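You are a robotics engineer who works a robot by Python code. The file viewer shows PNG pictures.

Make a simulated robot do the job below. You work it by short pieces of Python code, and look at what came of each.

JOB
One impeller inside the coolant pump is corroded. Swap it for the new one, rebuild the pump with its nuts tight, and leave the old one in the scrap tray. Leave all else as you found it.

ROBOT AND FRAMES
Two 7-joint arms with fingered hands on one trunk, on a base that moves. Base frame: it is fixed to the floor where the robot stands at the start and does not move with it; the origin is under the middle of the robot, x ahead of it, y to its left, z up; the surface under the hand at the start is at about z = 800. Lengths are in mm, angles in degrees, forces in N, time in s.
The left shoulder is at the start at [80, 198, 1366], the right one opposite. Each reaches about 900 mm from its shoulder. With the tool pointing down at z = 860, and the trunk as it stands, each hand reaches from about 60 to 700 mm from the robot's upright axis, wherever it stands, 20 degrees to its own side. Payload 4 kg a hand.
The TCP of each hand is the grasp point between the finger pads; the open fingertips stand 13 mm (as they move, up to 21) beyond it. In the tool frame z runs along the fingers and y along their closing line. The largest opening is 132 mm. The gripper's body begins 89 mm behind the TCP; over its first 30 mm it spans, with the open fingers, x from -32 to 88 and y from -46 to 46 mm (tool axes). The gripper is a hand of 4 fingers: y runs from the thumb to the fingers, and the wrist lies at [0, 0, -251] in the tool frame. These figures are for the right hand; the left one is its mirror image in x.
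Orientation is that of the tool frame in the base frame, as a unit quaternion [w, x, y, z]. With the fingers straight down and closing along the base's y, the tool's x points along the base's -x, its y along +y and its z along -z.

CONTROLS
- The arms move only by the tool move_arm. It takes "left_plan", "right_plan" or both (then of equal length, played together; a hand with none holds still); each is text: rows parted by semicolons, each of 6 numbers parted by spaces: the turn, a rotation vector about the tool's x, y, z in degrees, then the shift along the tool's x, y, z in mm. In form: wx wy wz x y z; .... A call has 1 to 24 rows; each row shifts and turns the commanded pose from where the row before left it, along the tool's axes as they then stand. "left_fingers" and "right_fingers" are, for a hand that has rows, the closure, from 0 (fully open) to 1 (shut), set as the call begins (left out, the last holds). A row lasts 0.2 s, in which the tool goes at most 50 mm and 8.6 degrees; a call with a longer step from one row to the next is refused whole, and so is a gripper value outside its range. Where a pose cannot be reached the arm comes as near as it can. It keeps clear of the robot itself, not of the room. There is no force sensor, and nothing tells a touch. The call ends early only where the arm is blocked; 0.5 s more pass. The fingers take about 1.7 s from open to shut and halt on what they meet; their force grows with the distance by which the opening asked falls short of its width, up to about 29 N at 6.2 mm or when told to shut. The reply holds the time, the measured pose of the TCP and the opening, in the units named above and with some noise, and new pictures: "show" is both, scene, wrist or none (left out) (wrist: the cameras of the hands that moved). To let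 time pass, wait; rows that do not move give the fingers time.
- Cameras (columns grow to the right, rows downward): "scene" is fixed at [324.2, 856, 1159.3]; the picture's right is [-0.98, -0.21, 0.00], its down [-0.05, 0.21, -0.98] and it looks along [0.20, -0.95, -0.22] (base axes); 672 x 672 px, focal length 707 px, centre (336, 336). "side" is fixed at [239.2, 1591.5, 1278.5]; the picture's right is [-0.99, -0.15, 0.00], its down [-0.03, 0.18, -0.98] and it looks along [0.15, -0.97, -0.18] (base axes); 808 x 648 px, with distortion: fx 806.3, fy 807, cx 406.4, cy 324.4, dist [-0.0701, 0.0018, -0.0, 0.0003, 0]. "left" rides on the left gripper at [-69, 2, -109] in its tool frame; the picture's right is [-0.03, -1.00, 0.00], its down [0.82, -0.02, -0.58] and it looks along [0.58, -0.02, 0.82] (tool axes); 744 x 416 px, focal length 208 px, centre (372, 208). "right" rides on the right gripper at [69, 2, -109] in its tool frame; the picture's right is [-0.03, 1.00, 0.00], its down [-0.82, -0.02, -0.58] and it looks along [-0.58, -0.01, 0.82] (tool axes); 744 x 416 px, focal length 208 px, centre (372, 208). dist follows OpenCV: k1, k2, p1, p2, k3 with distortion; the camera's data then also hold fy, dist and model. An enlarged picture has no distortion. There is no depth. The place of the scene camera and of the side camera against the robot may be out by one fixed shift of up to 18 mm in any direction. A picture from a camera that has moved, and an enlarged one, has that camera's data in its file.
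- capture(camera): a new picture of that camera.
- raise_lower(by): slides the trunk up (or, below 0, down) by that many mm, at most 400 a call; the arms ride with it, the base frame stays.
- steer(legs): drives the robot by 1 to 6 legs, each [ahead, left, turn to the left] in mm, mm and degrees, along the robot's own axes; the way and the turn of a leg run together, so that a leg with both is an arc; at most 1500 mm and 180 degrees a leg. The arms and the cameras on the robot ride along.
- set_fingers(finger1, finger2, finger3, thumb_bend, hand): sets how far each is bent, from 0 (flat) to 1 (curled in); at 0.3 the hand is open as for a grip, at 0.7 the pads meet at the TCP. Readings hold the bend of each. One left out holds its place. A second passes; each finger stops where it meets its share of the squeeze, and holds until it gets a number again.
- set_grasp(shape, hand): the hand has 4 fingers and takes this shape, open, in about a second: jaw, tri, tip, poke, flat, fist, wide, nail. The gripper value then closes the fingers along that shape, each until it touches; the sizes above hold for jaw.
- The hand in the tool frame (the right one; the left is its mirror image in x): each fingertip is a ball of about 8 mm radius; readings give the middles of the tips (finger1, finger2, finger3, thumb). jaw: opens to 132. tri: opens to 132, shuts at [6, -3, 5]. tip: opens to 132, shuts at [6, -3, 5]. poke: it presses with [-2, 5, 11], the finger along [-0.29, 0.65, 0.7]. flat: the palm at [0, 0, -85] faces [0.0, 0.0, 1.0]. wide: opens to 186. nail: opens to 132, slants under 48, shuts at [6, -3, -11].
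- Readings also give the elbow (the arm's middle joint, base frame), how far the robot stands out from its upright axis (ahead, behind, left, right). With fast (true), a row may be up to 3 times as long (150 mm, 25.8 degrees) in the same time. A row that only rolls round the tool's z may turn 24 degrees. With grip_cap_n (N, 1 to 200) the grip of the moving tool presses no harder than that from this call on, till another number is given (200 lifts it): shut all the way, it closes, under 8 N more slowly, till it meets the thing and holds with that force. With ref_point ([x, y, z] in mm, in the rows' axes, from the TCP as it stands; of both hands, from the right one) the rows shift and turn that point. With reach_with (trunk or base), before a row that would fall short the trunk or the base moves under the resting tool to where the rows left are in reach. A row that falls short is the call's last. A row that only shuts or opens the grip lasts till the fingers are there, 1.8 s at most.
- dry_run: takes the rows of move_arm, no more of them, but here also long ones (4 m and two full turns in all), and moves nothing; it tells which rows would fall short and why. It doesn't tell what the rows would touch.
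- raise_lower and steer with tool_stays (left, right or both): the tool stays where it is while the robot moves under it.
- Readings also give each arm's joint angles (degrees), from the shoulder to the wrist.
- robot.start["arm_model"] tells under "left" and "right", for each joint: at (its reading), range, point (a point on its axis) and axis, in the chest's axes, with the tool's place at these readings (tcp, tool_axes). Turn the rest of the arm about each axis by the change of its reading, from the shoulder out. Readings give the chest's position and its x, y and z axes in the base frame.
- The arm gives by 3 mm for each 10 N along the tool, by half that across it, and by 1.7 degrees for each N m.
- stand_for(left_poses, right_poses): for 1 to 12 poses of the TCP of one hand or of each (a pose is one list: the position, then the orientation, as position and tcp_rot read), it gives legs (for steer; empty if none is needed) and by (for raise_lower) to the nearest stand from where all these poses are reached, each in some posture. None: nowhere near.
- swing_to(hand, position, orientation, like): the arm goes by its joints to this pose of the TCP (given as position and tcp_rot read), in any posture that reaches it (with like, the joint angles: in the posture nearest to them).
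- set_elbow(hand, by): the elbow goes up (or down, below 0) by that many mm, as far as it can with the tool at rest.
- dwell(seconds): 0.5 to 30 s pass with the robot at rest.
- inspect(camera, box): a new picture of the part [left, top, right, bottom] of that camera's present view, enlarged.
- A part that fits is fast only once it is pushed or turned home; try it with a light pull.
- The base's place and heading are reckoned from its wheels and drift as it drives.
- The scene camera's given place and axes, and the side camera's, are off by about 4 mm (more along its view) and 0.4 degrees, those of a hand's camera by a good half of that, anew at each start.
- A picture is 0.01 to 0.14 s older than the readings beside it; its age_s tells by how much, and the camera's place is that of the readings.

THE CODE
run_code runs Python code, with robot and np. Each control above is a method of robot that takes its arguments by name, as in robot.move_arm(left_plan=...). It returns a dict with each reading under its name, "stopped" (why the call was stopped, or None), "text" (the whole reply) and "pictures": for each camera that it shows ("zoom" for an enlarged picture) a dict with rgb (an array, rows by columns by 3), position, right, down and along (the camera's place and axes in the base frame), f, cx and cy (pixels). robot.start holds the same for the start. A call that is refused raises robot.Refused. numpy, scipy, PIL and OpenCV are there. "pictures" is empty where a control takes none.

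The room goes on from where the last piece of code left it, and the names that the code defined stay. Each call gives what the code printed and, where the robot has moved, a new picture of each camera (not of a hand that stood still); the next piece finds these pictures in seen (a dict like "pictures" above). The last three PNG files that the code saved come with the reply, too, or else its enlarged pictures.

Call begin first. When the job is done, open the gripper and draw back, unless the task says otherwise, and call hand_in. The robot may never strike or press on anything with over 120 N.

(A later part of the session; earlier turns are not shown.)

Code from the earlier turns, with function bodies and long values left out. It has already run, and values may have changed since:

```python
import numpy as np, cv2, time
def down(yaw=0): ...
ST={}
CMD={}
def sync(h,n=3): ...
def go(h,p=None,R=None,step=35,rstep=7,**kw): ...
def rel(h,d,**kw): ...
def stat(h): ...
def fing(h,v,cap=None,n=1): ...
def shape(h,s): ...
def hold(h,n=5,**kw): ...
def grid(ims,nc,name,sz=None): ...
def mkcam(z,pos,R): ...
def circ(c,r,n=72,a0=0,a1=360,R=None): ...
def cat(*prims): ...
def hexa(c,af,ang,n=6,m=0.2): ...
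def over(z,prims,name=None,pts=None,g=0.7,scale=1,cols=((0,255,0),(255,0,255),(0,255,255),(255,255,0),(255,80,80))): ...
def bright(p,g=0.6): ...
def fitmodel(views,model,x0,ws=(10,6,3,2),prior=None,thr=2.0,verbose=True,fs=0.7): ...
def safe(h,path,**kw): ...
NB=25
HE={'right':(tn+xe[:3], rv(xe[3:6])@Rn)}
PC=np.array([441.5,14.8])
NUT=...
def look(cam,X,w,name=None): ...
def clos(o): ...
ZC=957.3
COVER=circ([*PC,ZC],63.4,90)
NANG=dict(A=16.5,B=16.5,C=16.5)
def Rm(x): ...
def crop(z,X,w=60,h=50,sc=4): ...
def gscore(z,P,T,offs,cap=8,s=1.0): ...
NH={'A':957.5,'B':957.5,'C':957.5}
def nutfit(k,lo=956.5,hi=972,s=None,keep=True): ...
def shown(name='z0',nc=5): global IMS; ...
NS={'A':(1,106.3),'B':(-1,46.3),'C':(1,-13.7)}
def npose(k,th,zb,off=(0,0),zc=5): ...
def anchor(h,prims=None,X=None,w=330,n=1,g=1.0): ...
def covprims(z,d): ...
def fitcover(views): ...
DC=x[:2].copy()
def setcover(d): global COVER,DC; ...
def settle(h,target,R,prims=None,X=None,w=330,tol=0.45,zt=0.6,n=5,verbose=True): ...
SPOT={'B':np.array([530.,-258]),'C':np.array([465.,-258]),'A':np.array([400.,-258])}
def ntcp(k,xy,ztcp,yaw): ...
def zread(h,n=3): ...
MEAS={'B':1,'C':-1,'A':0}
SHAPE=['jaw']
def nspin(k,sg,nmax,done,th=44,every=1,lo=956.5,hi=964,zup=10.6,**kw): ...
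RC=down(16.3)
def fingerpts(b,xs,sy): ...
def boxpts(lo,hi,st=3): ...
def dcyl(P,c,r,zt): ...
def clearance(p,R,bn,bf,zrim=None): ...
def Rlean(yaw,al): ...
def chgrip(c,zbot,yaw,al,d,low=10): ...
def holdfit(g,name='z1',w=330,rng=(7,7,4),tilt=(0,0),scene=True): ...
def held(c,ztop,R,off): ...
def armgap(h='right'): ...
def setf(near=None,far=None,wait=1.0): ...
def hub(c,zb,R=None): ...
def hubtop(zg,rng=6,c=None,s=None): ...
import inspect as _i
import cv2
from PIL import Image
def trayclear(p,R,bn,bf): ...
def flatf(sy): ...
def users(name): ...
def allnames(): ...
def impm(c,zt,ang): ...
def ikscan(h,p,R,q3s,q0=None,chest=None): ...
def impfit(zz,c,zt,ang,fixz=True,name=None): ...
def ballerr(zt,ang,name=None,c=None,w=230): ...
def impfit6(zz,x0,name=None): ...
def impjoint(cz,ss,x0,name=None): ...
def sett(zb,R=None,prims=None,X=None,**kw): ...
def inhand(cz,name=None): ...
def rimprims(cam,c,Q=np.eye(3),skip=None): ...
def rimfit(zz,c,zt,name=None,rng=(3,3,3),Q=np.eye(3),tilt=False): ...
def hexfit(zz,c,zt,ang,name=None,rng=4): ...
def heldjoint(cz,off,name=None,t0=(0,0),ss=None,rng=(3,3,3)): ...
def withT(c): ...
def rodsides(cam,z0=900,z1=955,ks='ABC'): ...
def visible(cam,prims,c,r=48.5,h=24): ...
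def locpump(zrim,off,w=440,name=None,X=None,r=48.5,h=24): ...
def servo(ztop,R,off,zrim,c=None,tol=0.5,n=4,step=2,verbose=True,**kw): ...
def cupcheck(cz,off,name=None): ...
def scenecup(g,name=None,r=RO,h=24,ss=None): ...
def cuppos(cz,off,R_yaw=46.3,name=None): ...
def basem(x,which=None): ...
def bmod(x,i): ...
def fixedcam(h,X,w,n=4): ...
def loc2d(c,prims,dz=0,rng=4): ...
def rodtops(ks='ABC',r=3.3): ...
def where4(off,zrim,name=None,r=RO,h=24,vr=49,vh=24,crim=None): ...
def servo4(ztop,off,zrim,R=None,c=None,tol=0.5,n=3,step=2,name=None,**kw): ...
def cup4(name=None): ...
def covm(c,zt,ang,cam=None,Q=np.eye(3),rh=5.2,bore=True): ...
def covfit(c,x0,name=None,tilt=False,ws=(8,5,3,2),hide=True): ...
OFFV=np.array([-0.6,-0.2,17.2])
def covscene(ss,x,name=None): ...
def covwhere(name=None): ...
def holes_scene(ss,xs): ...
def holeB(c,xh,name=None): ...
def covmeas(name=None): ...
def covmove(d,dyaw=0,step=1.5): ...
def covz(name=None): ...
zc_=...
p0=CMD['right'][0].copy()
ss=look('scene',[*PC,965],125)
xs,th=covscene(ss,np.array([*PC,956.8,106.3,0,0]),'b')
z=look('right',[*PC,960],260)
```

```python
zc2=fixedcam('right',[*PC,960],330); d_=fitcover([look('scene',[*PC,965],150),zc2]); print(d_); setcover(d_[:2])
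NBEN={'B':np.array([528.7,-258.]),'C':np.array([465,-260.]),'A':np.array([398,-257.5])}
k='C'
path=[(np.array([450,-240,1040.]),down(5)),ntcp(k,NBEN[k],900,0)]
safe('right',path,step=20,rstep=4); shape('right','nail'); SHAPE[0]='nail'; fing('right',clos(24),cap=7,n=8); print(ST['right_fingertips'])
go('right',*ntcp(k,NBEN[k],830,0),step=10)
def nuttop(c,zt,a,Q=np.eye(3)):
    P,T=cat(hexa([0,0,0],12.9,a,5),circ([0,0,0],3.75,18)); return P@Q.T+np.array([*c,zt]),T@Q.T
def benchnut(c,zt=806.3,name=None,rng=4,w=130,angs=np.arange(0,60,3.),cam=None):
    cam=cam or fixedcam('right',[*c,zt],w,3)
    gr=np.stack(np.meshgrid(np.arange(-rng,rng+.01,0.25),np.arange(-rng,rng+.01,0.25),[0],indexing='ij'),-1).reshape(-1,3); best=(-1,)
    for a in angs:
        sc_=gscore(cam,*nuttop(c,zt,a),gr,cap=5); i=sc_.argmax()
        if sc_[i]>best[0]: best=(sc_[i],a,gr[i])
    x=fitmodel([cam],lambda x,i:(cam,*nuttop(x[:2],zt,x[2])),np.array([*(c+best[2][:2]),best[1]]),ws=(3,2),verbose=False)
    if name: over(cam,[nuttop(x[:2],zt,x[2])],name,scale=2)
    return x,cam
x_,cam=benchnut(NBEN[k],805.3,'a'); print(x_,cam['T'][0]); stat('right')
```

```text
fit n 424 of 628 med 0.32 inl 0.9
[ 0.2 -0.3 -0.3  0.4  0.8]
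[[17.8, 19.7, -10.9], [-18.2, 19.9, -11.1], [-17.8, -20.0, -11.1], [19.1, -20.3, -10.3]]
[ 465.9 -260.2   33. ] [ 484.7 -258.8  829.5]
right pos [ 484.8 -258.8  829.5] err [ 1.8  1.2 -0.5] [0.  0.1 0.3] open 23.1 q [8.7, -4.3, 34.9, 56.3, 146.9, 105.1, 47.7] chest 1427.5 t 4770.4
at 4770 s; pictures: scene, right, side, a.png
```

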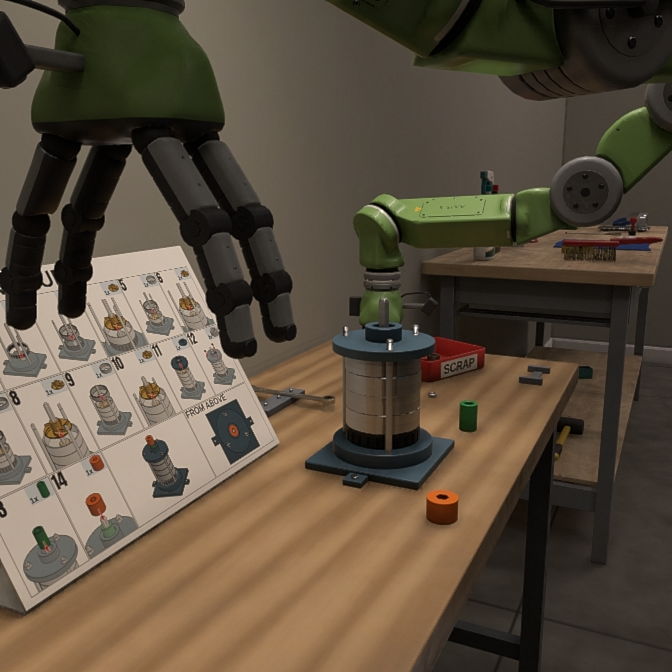

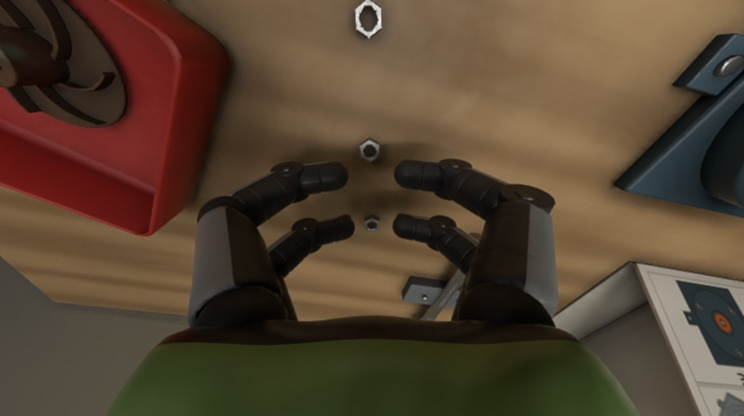

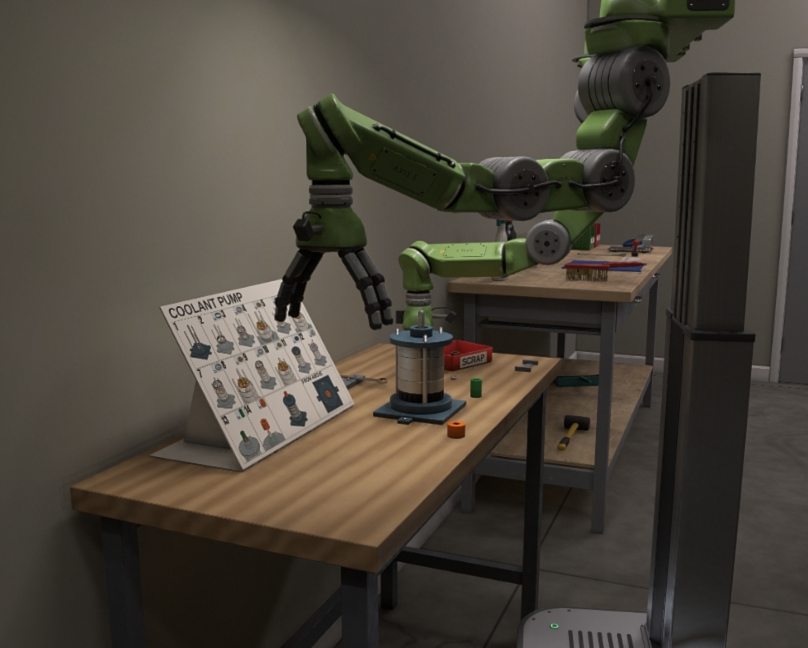

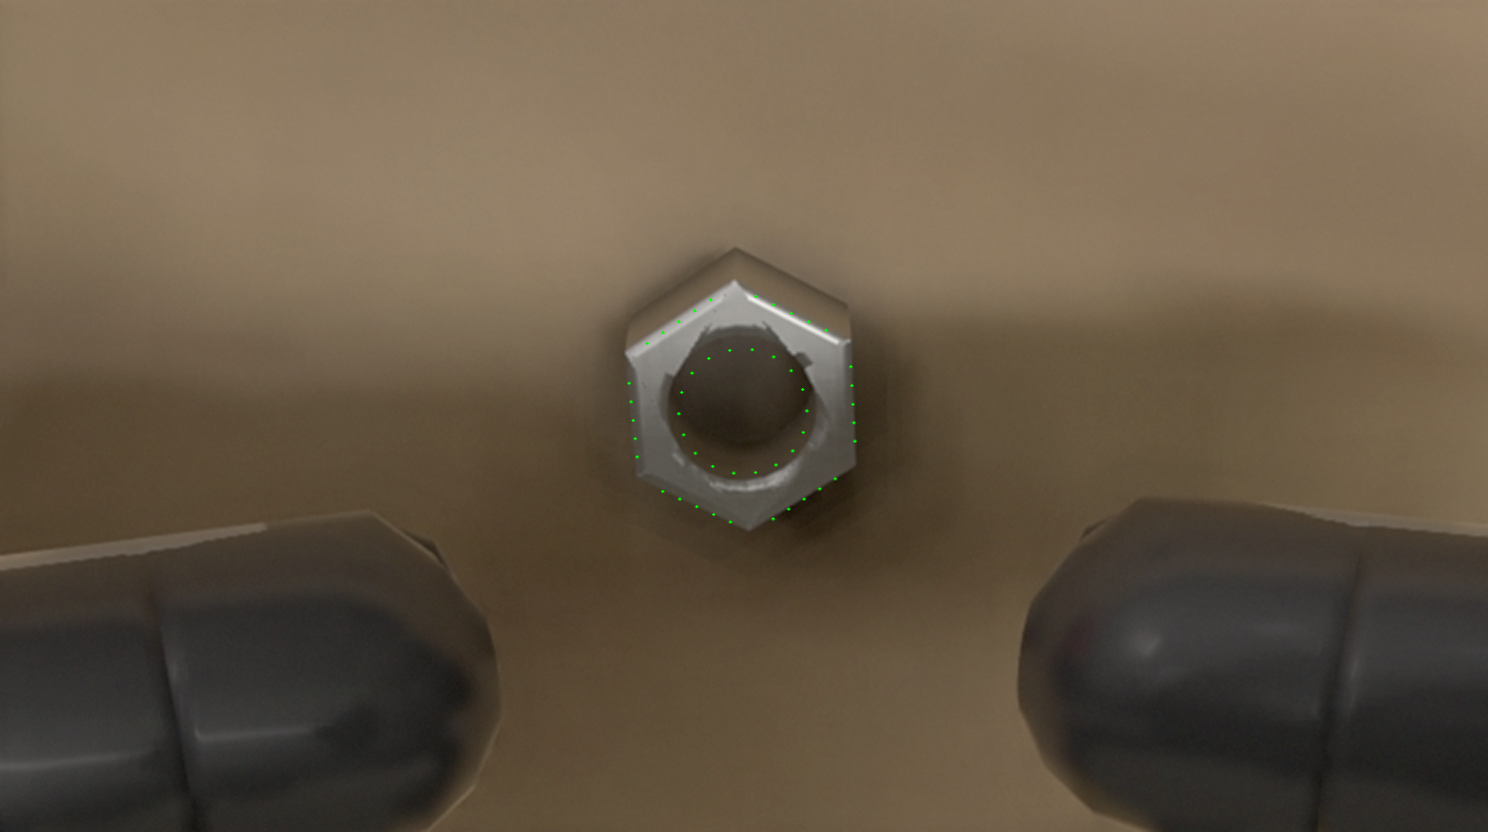

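```python
def nuttop(c,zt,a,Q=np.eye(3)):
    P,T=cat(hexa([0,0,0],12.9,a,5),circ([0,0,0],4.4,18)); return P@Q.T+np.array([*c,zt]),T@Q.T
def pinchpt(T,k,zc=-11): return T[0]+T[1]@np.array([18*NS[k][0],0,zc])
def picknut(k,x,ztcp=796.4,cap=6,zt=805.3):
    yaw=(x[2]-90+30)%60-30; c=x[:2].copy()
    go('right',*ntcp(k,c,808,yaw),step=5)
    for zt_,n in ((801,3),):
        go('right',*ntcp(k,c,zt_,yaw),step=3)
        for i in range(n):
            x,cam=benchnut(c,zt,rng=3,angs=yaw+90+np.arange(-6,7,3.)); c=x[:2]; e=pinchpt(cam['T'],k)[:2]-c; print('  nut',x,'e',e,'z',cam['T'][0][2])
            if np.linalg.norm(e)<0.6: break
            if i<n-1: rel('right',np.r_[-0.8*e,0],step=1.5)
    rel('right',np.r_[-0.5*e,ztcp-cam['T'][0][2]],step=1.2); print('  z',zread('right',2))
    z0=look('right',[*c,zt],130)
    fing('right',1.0,cap=cap,n=1); hold('right',2); print(ST['right_fingertips']); z1=look('right',[*c,zt],130)
    rel('right',[0,0,16],step=4); hold('right',2); print(ST['right_fingertips']); z2=look('right',[*c,zt+16],130)
    grid([bright(a) for a in (z0,z1,z2)],2,'a'); return c,yaw
c_,yw=picknut('C',x_)
```

```text
nut [ 464.9 -258.7   91.8] e [1.2 1. ] z 801.6
  nut [ 465.6 -260.    91.4] e [0.6 0.2] z 800.6666666666666
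  nut [ 465.7 -260.    91.1] e [0.5 0.2] z 800.6666666666666
  z [ 483.1 -258.1  797.7]
[[18.8, 10.7, -11.1], [-17.4, 5.6, -12.5], [-18.1, -6.0, -13.1], [19.5, -13.7, -10.7]]
[[18.8, 10.7, -11.1], [-17.4, 5.6, -12.5], [-18.1, -6.0, -13.1], [19.5, -13.7, -10.7]]
at 4784 s; pictures: scene, right, side, a.png
```

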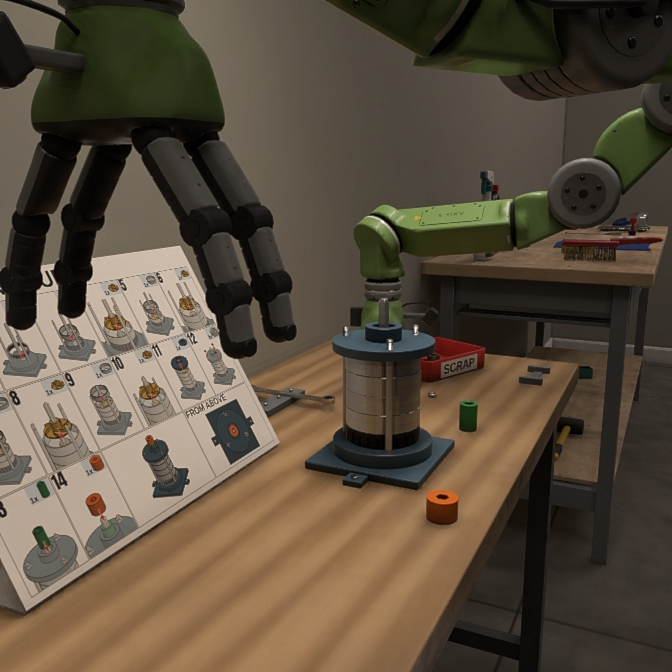

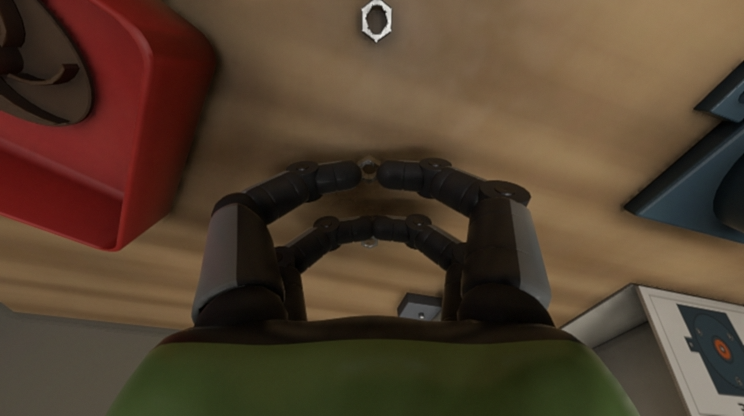

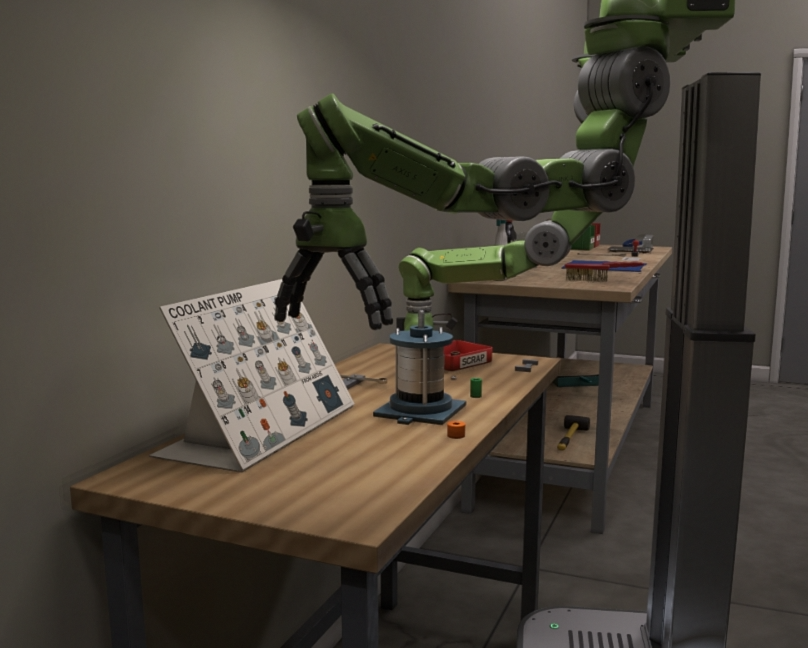

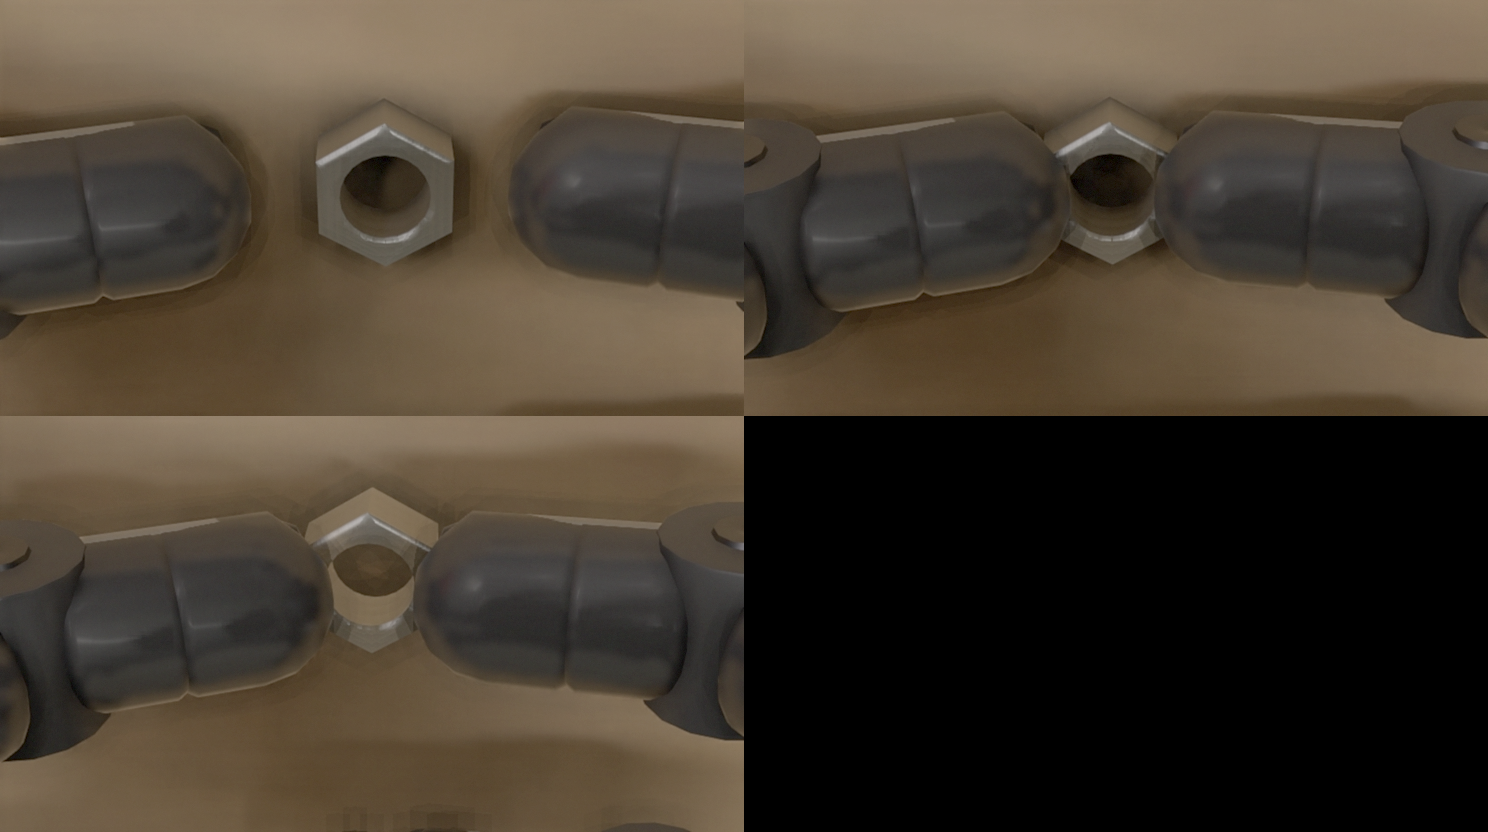

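```python
k='C'; p0=CMD['right'][0].copy()
safe('right',[(p0+[0,0,205],CMD['right'][1]),npose(k,0,1030,zc=-11),npose(k,0,984,zc=-11)],step=16,rstep=3)
c=settle('right',*npose(k,0,984,zc=-11),tol=0.6,zt=0.8,n=3); print(ST['right_fingertips'])
z=look('right',[*NUT[k],975],110); t_,Rc_=HE['right']; p,R=c['T']; z=mkcam(z,p+R@t_,R@Rc_); z['T']=c['T']
x_,_=benchnut(NUT[k],981,'a',rng=3,cam=z,angs=76.3+np.arange(-6,7,3.)); print(x_,NUT[k],R.T@(np.array([*x_[:2],981])-p))
s=look('scene',[*NUT[k],975],112); Image.fromarray(crop(s,[*NUT[k],975],110,100,6)).save('b.png')
sd=look('side',[*NUT[k],975],135); Image.fromarray(crop(sd,[*NUT[k],975],80,70,8)).save('c.png')
```

```text
e [0.6 2.6 1.4]  e [-0.5  0.1  0.7]
[[18.8, 10.7, -11.1], [-17.4, 5.6, -12.5], [-18.1, -6.0, -13.1], [19.5, -13.7, -10.7]]
[490.1   0.9  75.3] [491.9   2.5] [18.9 -1.6 -7.2]
at 4793 s; pictures: scene, right, side, a.png, b.png, c.png
```

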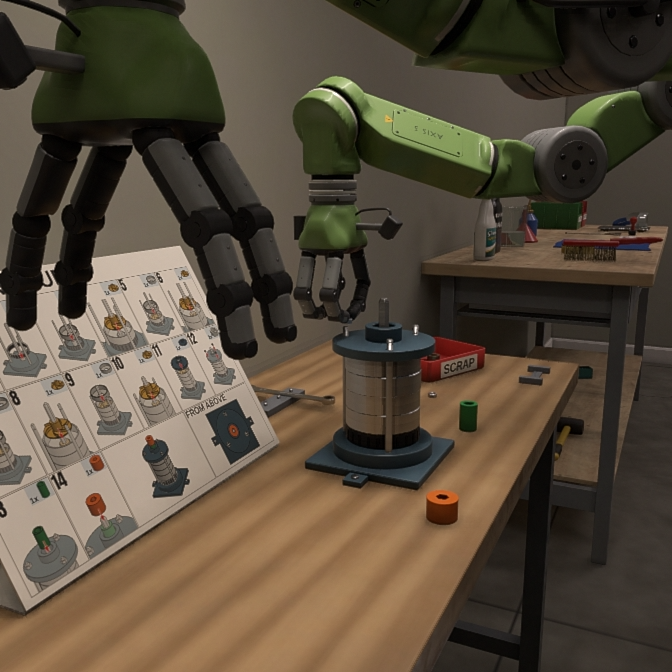

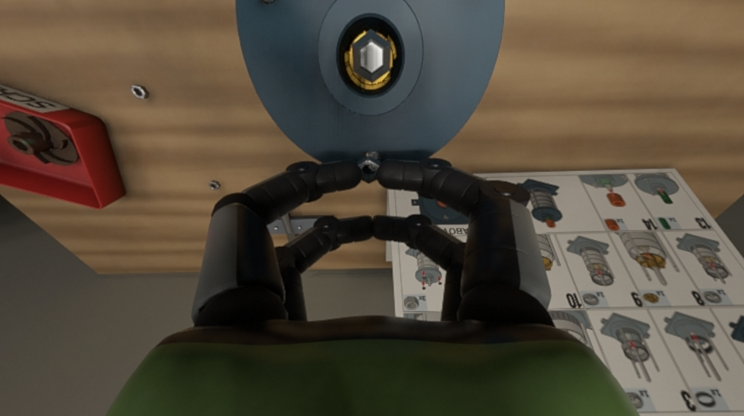

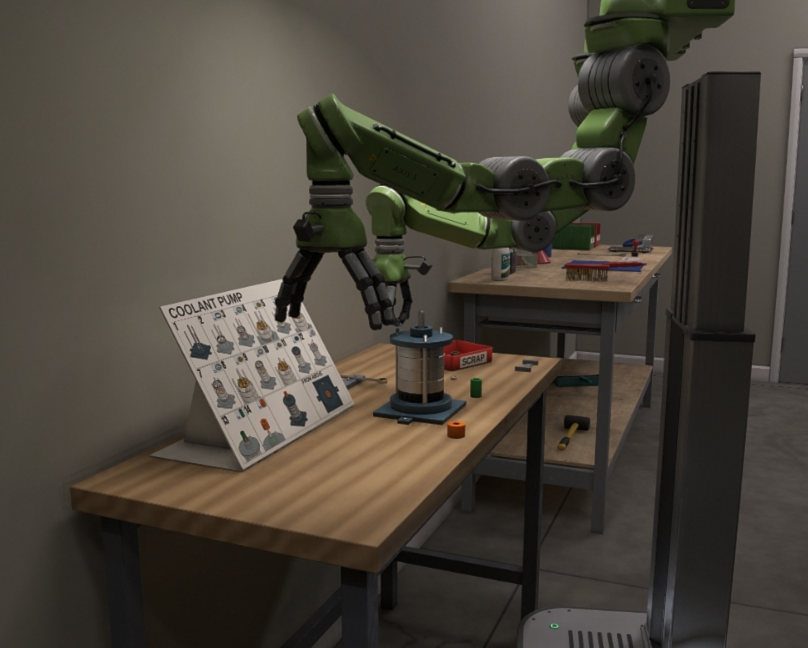

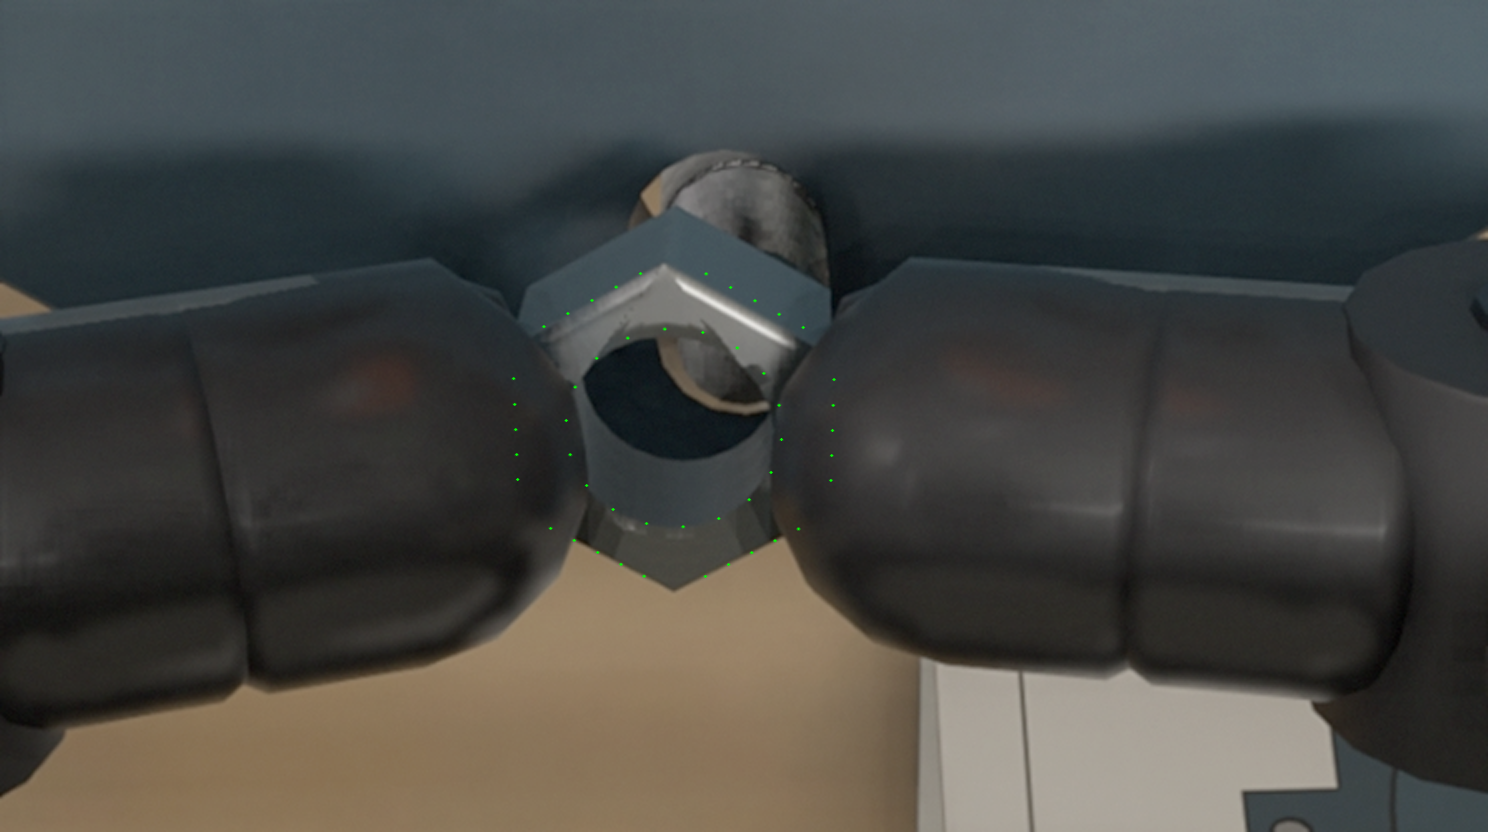

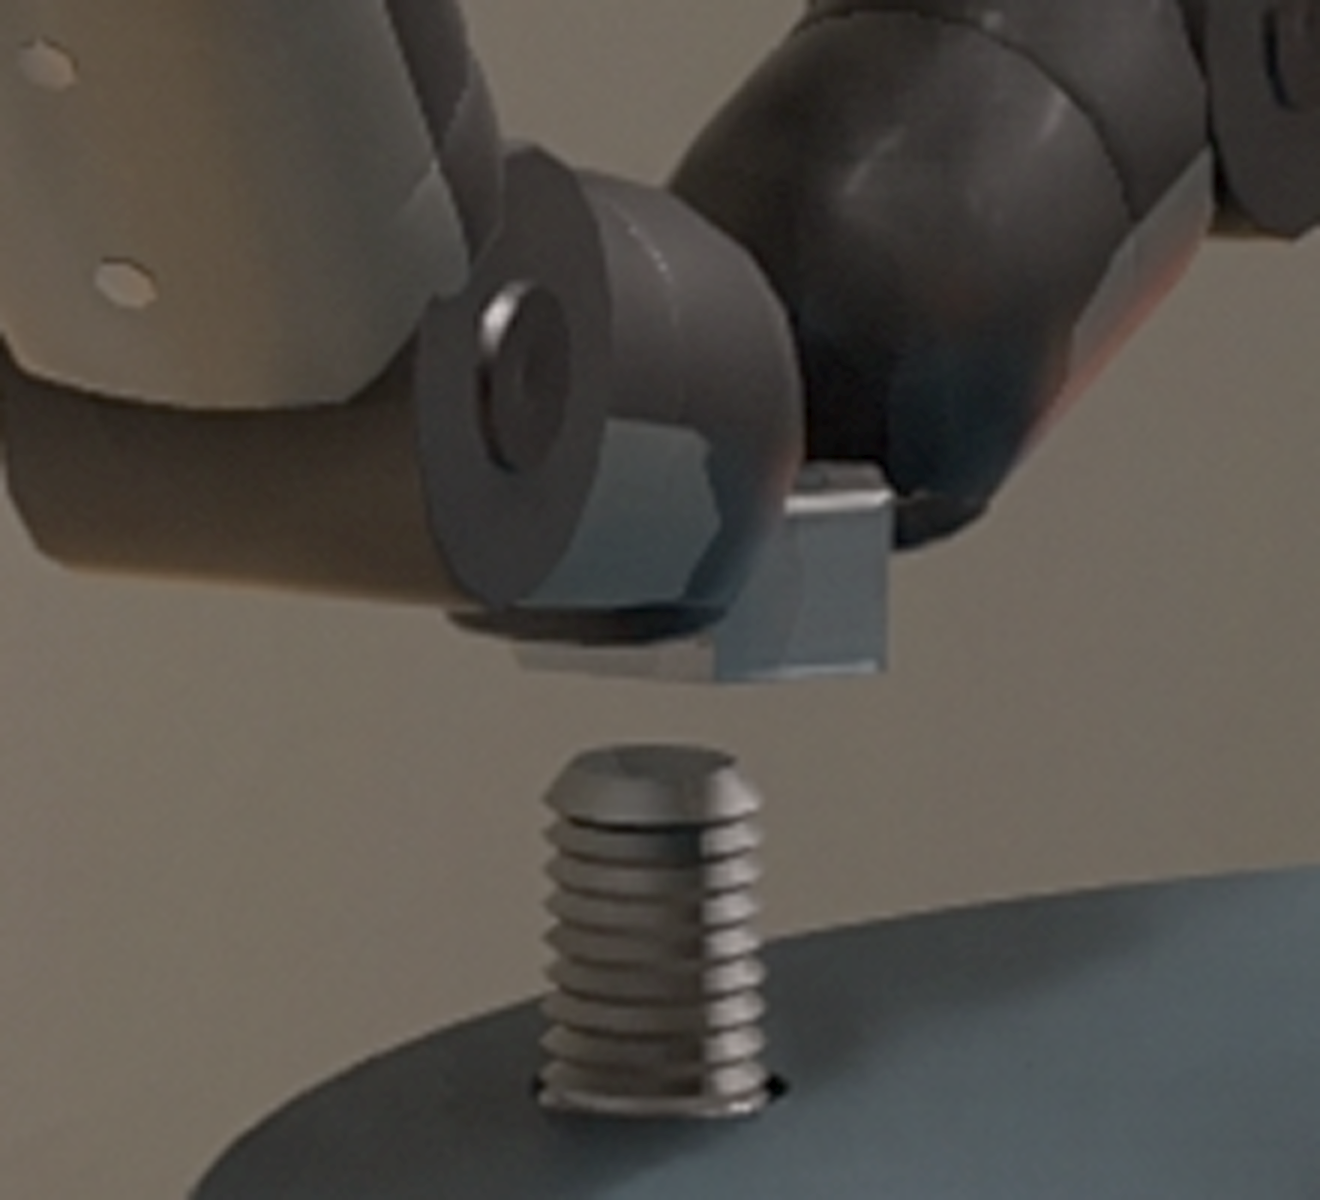

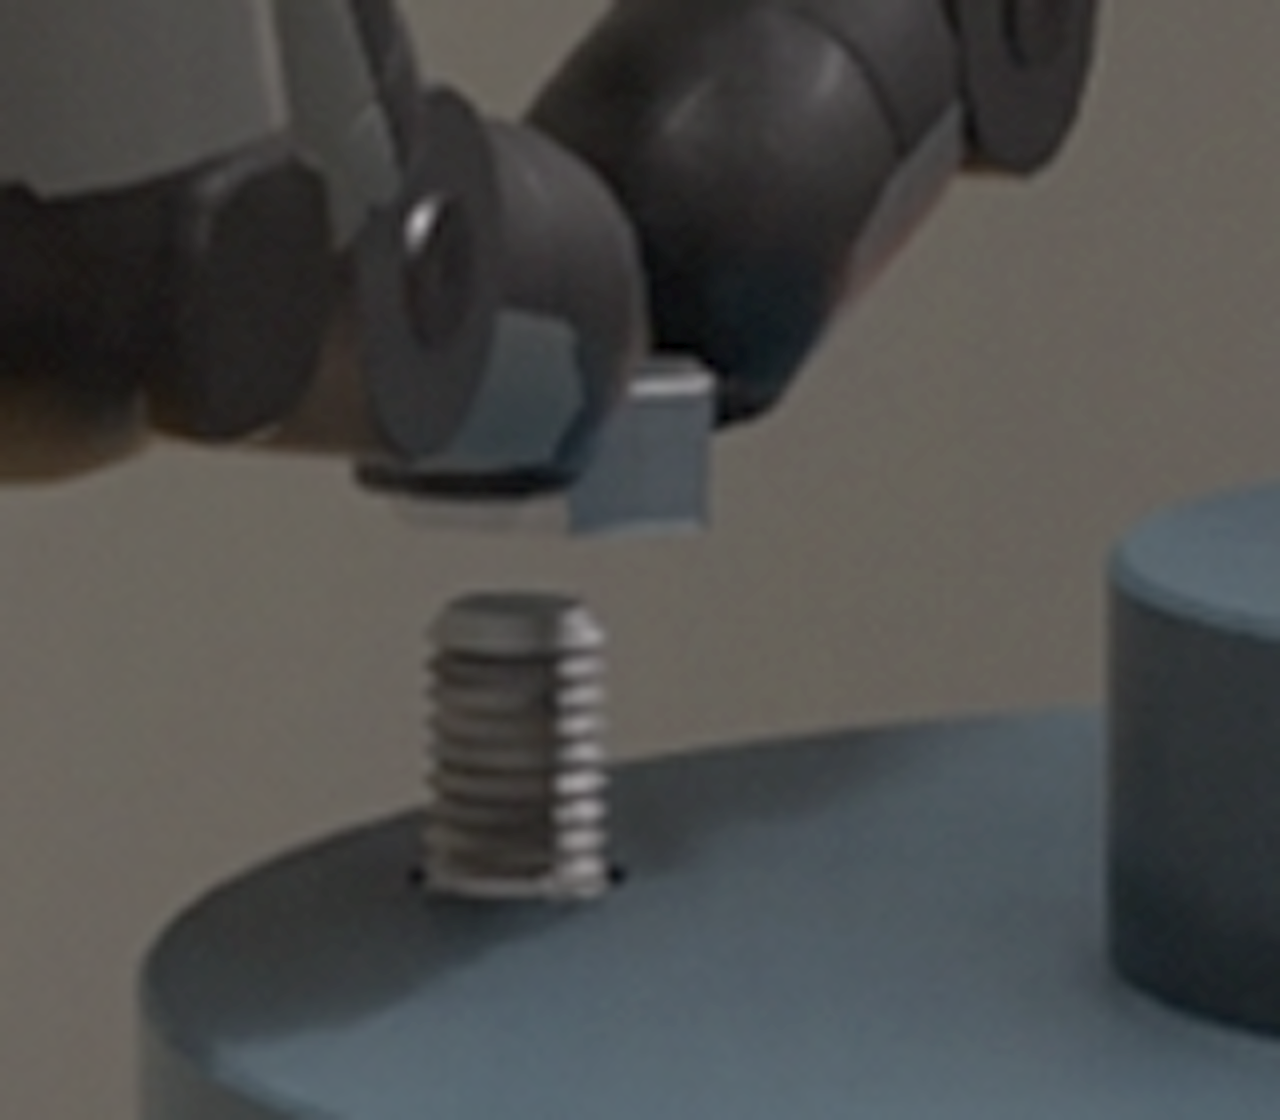

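```python
NOFF=R.T@(np.array([490.75,1.15,972.8])-p); print(NOFF)
def nutto(k,zb,th=0,tol=0.45,n=4,step=1.5):
    R=down(NS[k][1]+th); t=np.array([*NUT[k],zb])-R@NOFF
    go('right',t,R,step=step,rstep=4)
    return settle('right',t,R,tol=tol,zt=0.8,n=n) if n else None
def pair(k,txt=''):
    z=look('right',[*NUT[k],968],110); a=np.ascontiguousarray(bright(z,0.55)[:,172:572]); s=look('scene',[*NUT[k],968],112); b=crop(s,[*NUT[k],968],100,75,2)
    im=np.ascontiguousarray(np.vstack([a,b])); cv2.putText(im,txt,(5,22),0,0.7,(255,255,0),2); return im
pics=[]
c=nutto(k,971.2); pics.append(pair(k,'971'))
for zb in (968.5,966,963.5):
    nutto(k,zb,n=0,step=0.8); c,e=anchor('right',g=0.4); print(zb,e,ST['right_fingertips']); pics.append(pair(k,str(zb)))
grid(pics,4,'a')
```

```text
[18.3 -1.3  1. ]
  e [ 0.1 -1.3  0.8]  e [-0.2  0.5 -0.3]  e [-0.3 -0.4 -0.3]  e [0.2 0.4 0. ]  e [0.4 0.4 0.6]
968.5 [ 0.1 -1.3  0.7] [[18.8, 10.7, -11.1], [-17.4, 5.6, -12.5], [-18.1, -6.0, -13.1], [19.5, -13.7, -10.7]]
966 [ 0.1 -0.8  1.4] [[18.8, 10.7, -11.1], [-17.4, 5.6, -12.5], [-18.1, -6.0, -13.1], [19.6, -13.0, -10.1]]
963.5 [-0.9 -0.7  0. ] [[18.2, 11.7, -10.8], [-17.4, 5.6, -12.5], [-18.1, -6.0, -13.1], [18.5, -12.2, -12.4]]
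at 4799 s; pictures: scene, right, side, a.png
```

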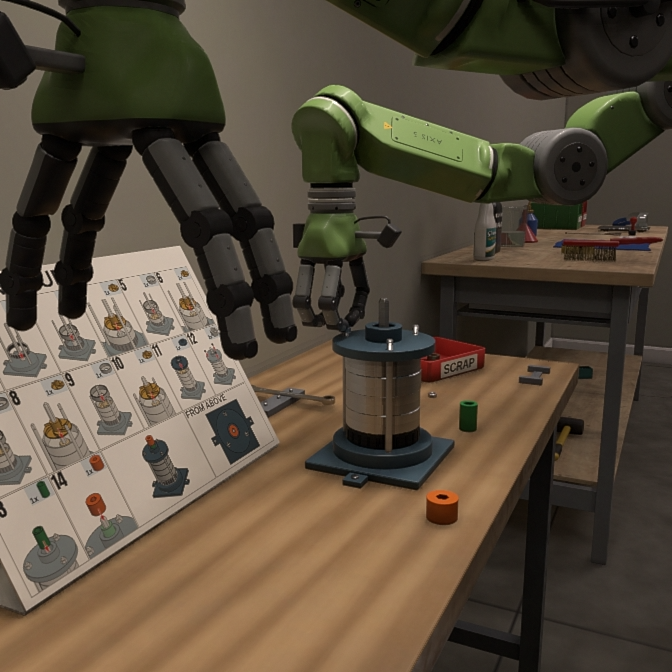

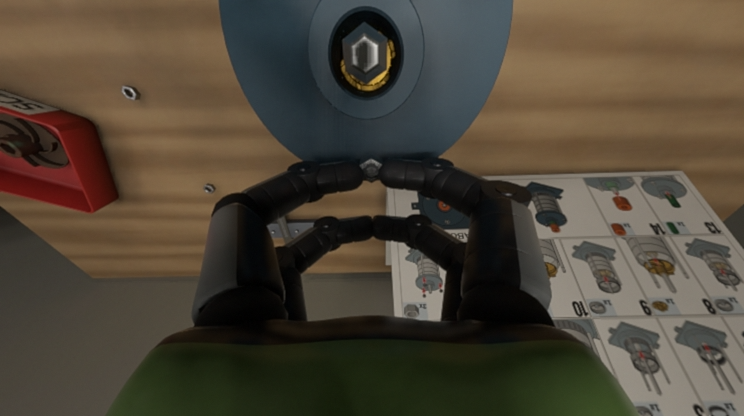

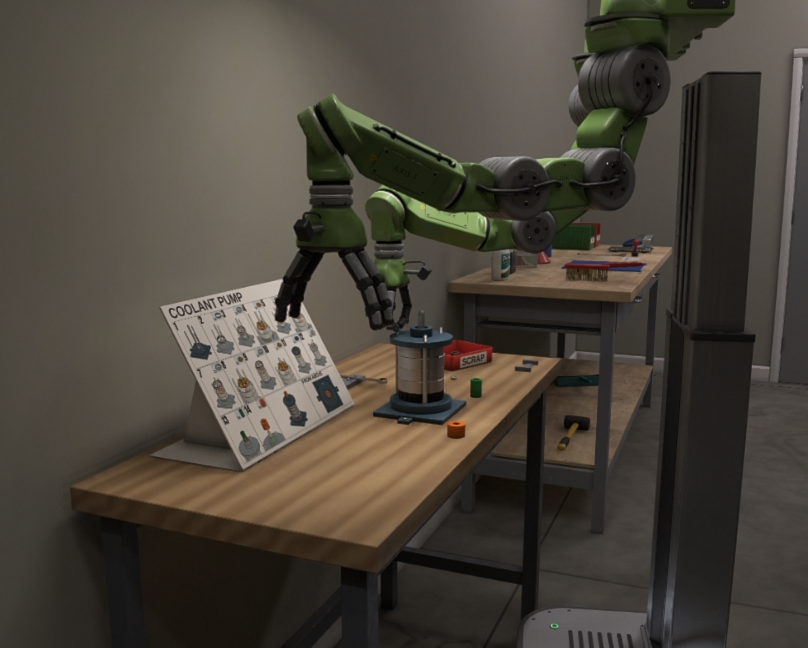

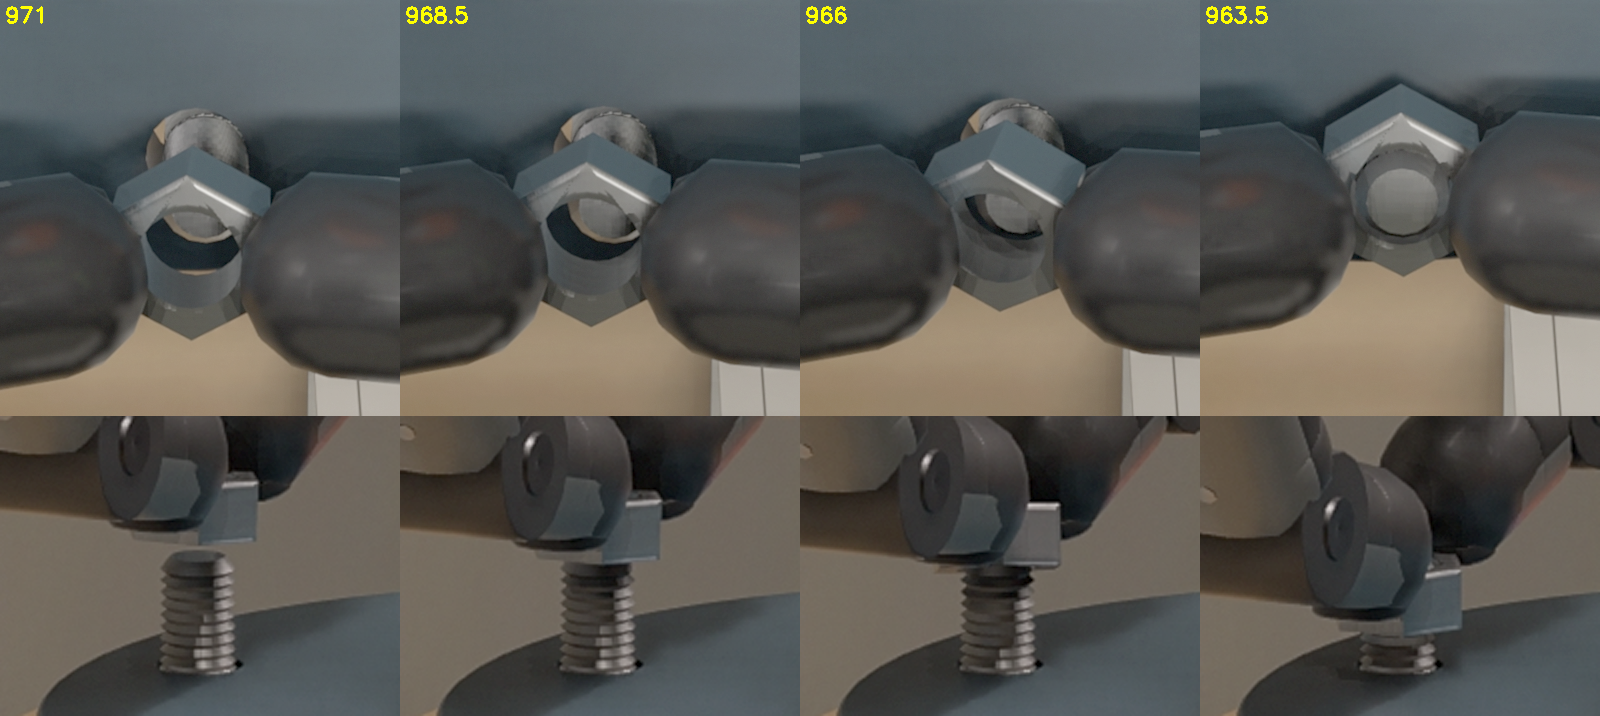

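```python
fing('right',clos(23),cap=10,n=4); go('right',*npose('C',0,975,zc=-11),step=2); IMS=[]
NH['C']=962.0
print(nutfit('C',958,966))
r_=nspin('C',-1,6,lambda log: False); shown('a',4)
```

```text
(np.float64(961.7), np.float64(12.0), 0.74)
0 t0 0 aim [-0.  -1.6 -1. ] pinch 7.0 err [0.6 0.3 0.4] nut [961.9, 30.0, 0.84]
1 t0 14 aim [-0.6  0.6  0.5] pinch 6.9 err [1.  0.4 0.9] nut [961.8, 34.0, 0.86]
2 t0 18 aim [ 0.3  0.2 -0.6] pinch 7.3 err [1.1 1.4 1.7] nut [961.6, 34.0, 0.86]
3 t0 18 aim [ 0.4  0.6 -0.5] pinch 6.9 err [1.  1.4 1.2] nut [961.3, 32.0, 0.91]
4 t0 16 aim [-0.8 -0.   0.5] pinch 8.3 err [0.1 1.1 1.6] nut [961.0, 32.0, 0.93]
5 t0 16 aim [-0.5  1.1  0.8] pinch 6.5 err [-0.2  0.9  0.9] nut [961.0, 34.0, 0.91]
at 4852 s; pictures: scene, right, side, a.png
```

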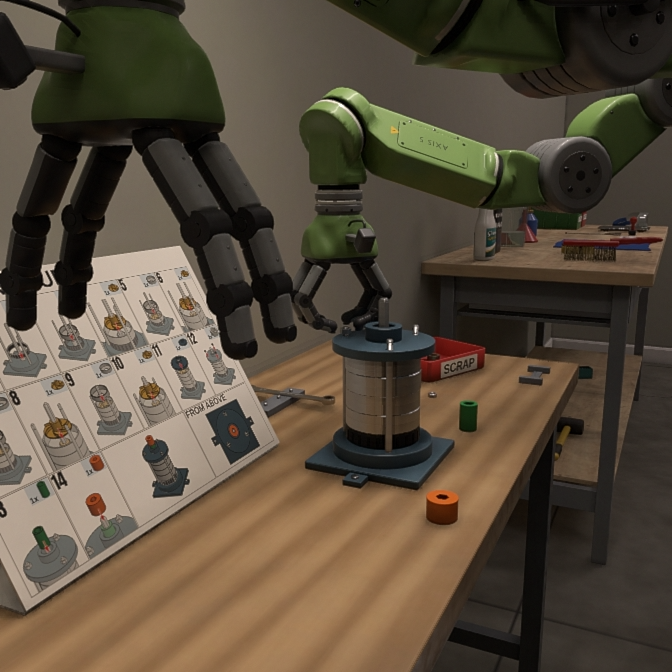

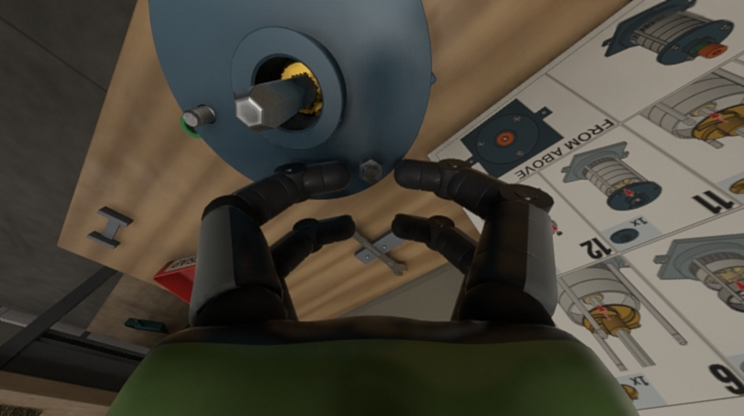

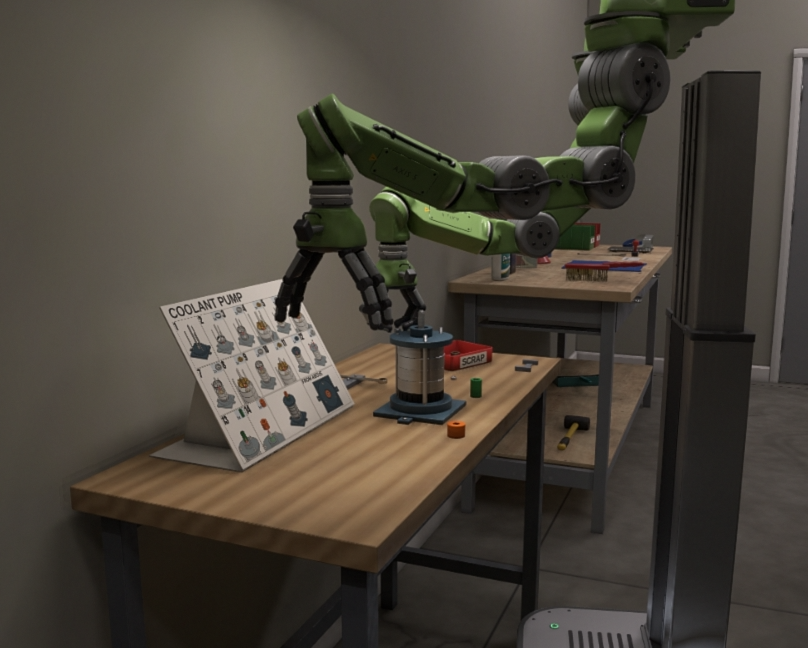

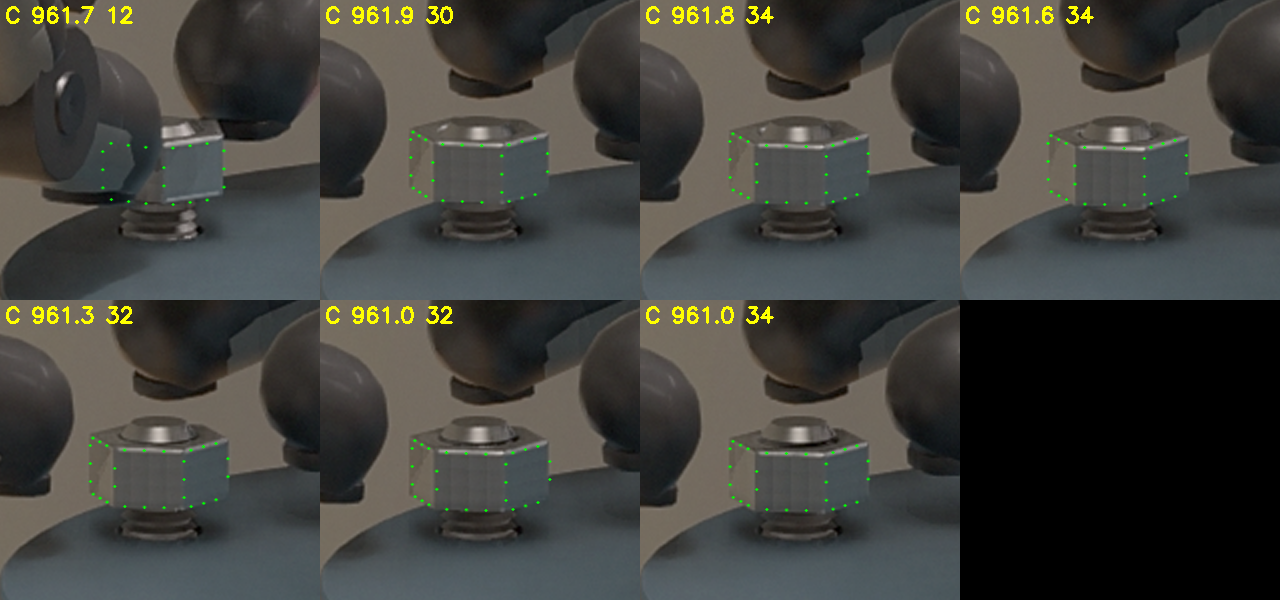

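```python
def stopper(zend,flat=5):
    def f(log):
        h=[l[0] for l in log]
        return (len(h)>1 and max(h[-2:])<=zend+0.15 and h[-1]<=zend) or (len(h)>flat and h[-flat-1]-min(h[-2:])<0.15)
    return f
r_=nspin('C',-1,20,stopper(957.6),every=2); print(r_); print(nutfit('C',956,960)); shown('a',4)
```

```text
0 t0 18 aim [-0.   0.4 -0.2] pinch 6.1 err [0.8 0.9 1.6] nut [960.8, 34.0, 0.87]
1 t0 18 aim [-0.6  0.8  0.8] pinch 6.7 err [0.7 0.9 1.4] nut [960.6, 34.0, 0.88]
2 t0 18 aim [-0.3  1.7  0.2] pinch 8.1 err [0.7 0.8 1.3] nut [960.4, 32.0, 0.88]
3 t0 16 aim [-0.2  0.8  0.3] pinch 6.8 err [1.6 0.7 1.4] nut [960.2, 34.0, 0.88]
4 t0 18 aim [-0.3  0.7  0.3] pinch 7.7 err [0.9 1.1 1.7] nut [960.1, 36.0, 0.86]
5 t0 20 aim [-0.6  0.7  0. ] pinch 6.4 err [0.6 0.5 2.3] nut [959.8, 32.0, 0.89]
6 t0 16 aim [-0.7 -0.4 -0.2] pinch 6.4 err [1.2 1.6 1.6] nut [959.3, 30.0, 0.85]
7 t0 14 aim [-1.4  0.6 -1.1] pinch 8.0 err [0.5 0.5 0.4] nut [959.2, 34.0, 0.85]
8 t0 18 aim [-0.2  0.7  0.1] pinch 6.1 err [1.7 0.4 3.2] nut [959.0, 34.0, 0.87]
9 t0 18 aim [-0.3  0.8  0.5] pinch 7.8 err [1.7 0.2 2. ] nut [958.8, 32.0, 0.89]
10 t0 16 aim [0.5 0.3 0.3] pinch 7.0 err [0.9 1.7 2. ] nut [958.7, 34.0, 0.87]
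11 t0 18 aim [-0.2  0.7  0.3] pinch 7.0 err [2.3 0.3 3.1] nut [958.4, 34.0, 0.86]
12 t0 18 aim [-1.5  0.9  0.7] pinch 7.8 err [-0.7  0.4  1.4] nut [958.2, 32.0, 0.87]
13 t0 16 aim [-0.8  0.6  0.2] pinch 8.0 err [1.4 1.  0.5] nut [957.9, 30.0, 0.81]
14 t0 14 aim [ 0.2  0.7 -0.8] pinch 7.4 err [0.  0.6 1.2] nut [957.7, 32.0, 0.88]
15 t0 16 aim [-0.   0.  -0.4] pinch 7.6 err [0.5 0.9 1.9] nut [957.6, 30.0, 0.82]
True
(np.float64(957.6), np.float64(32.0), 0.81)
at 4987 s; pictures: scene, side, a.png
```

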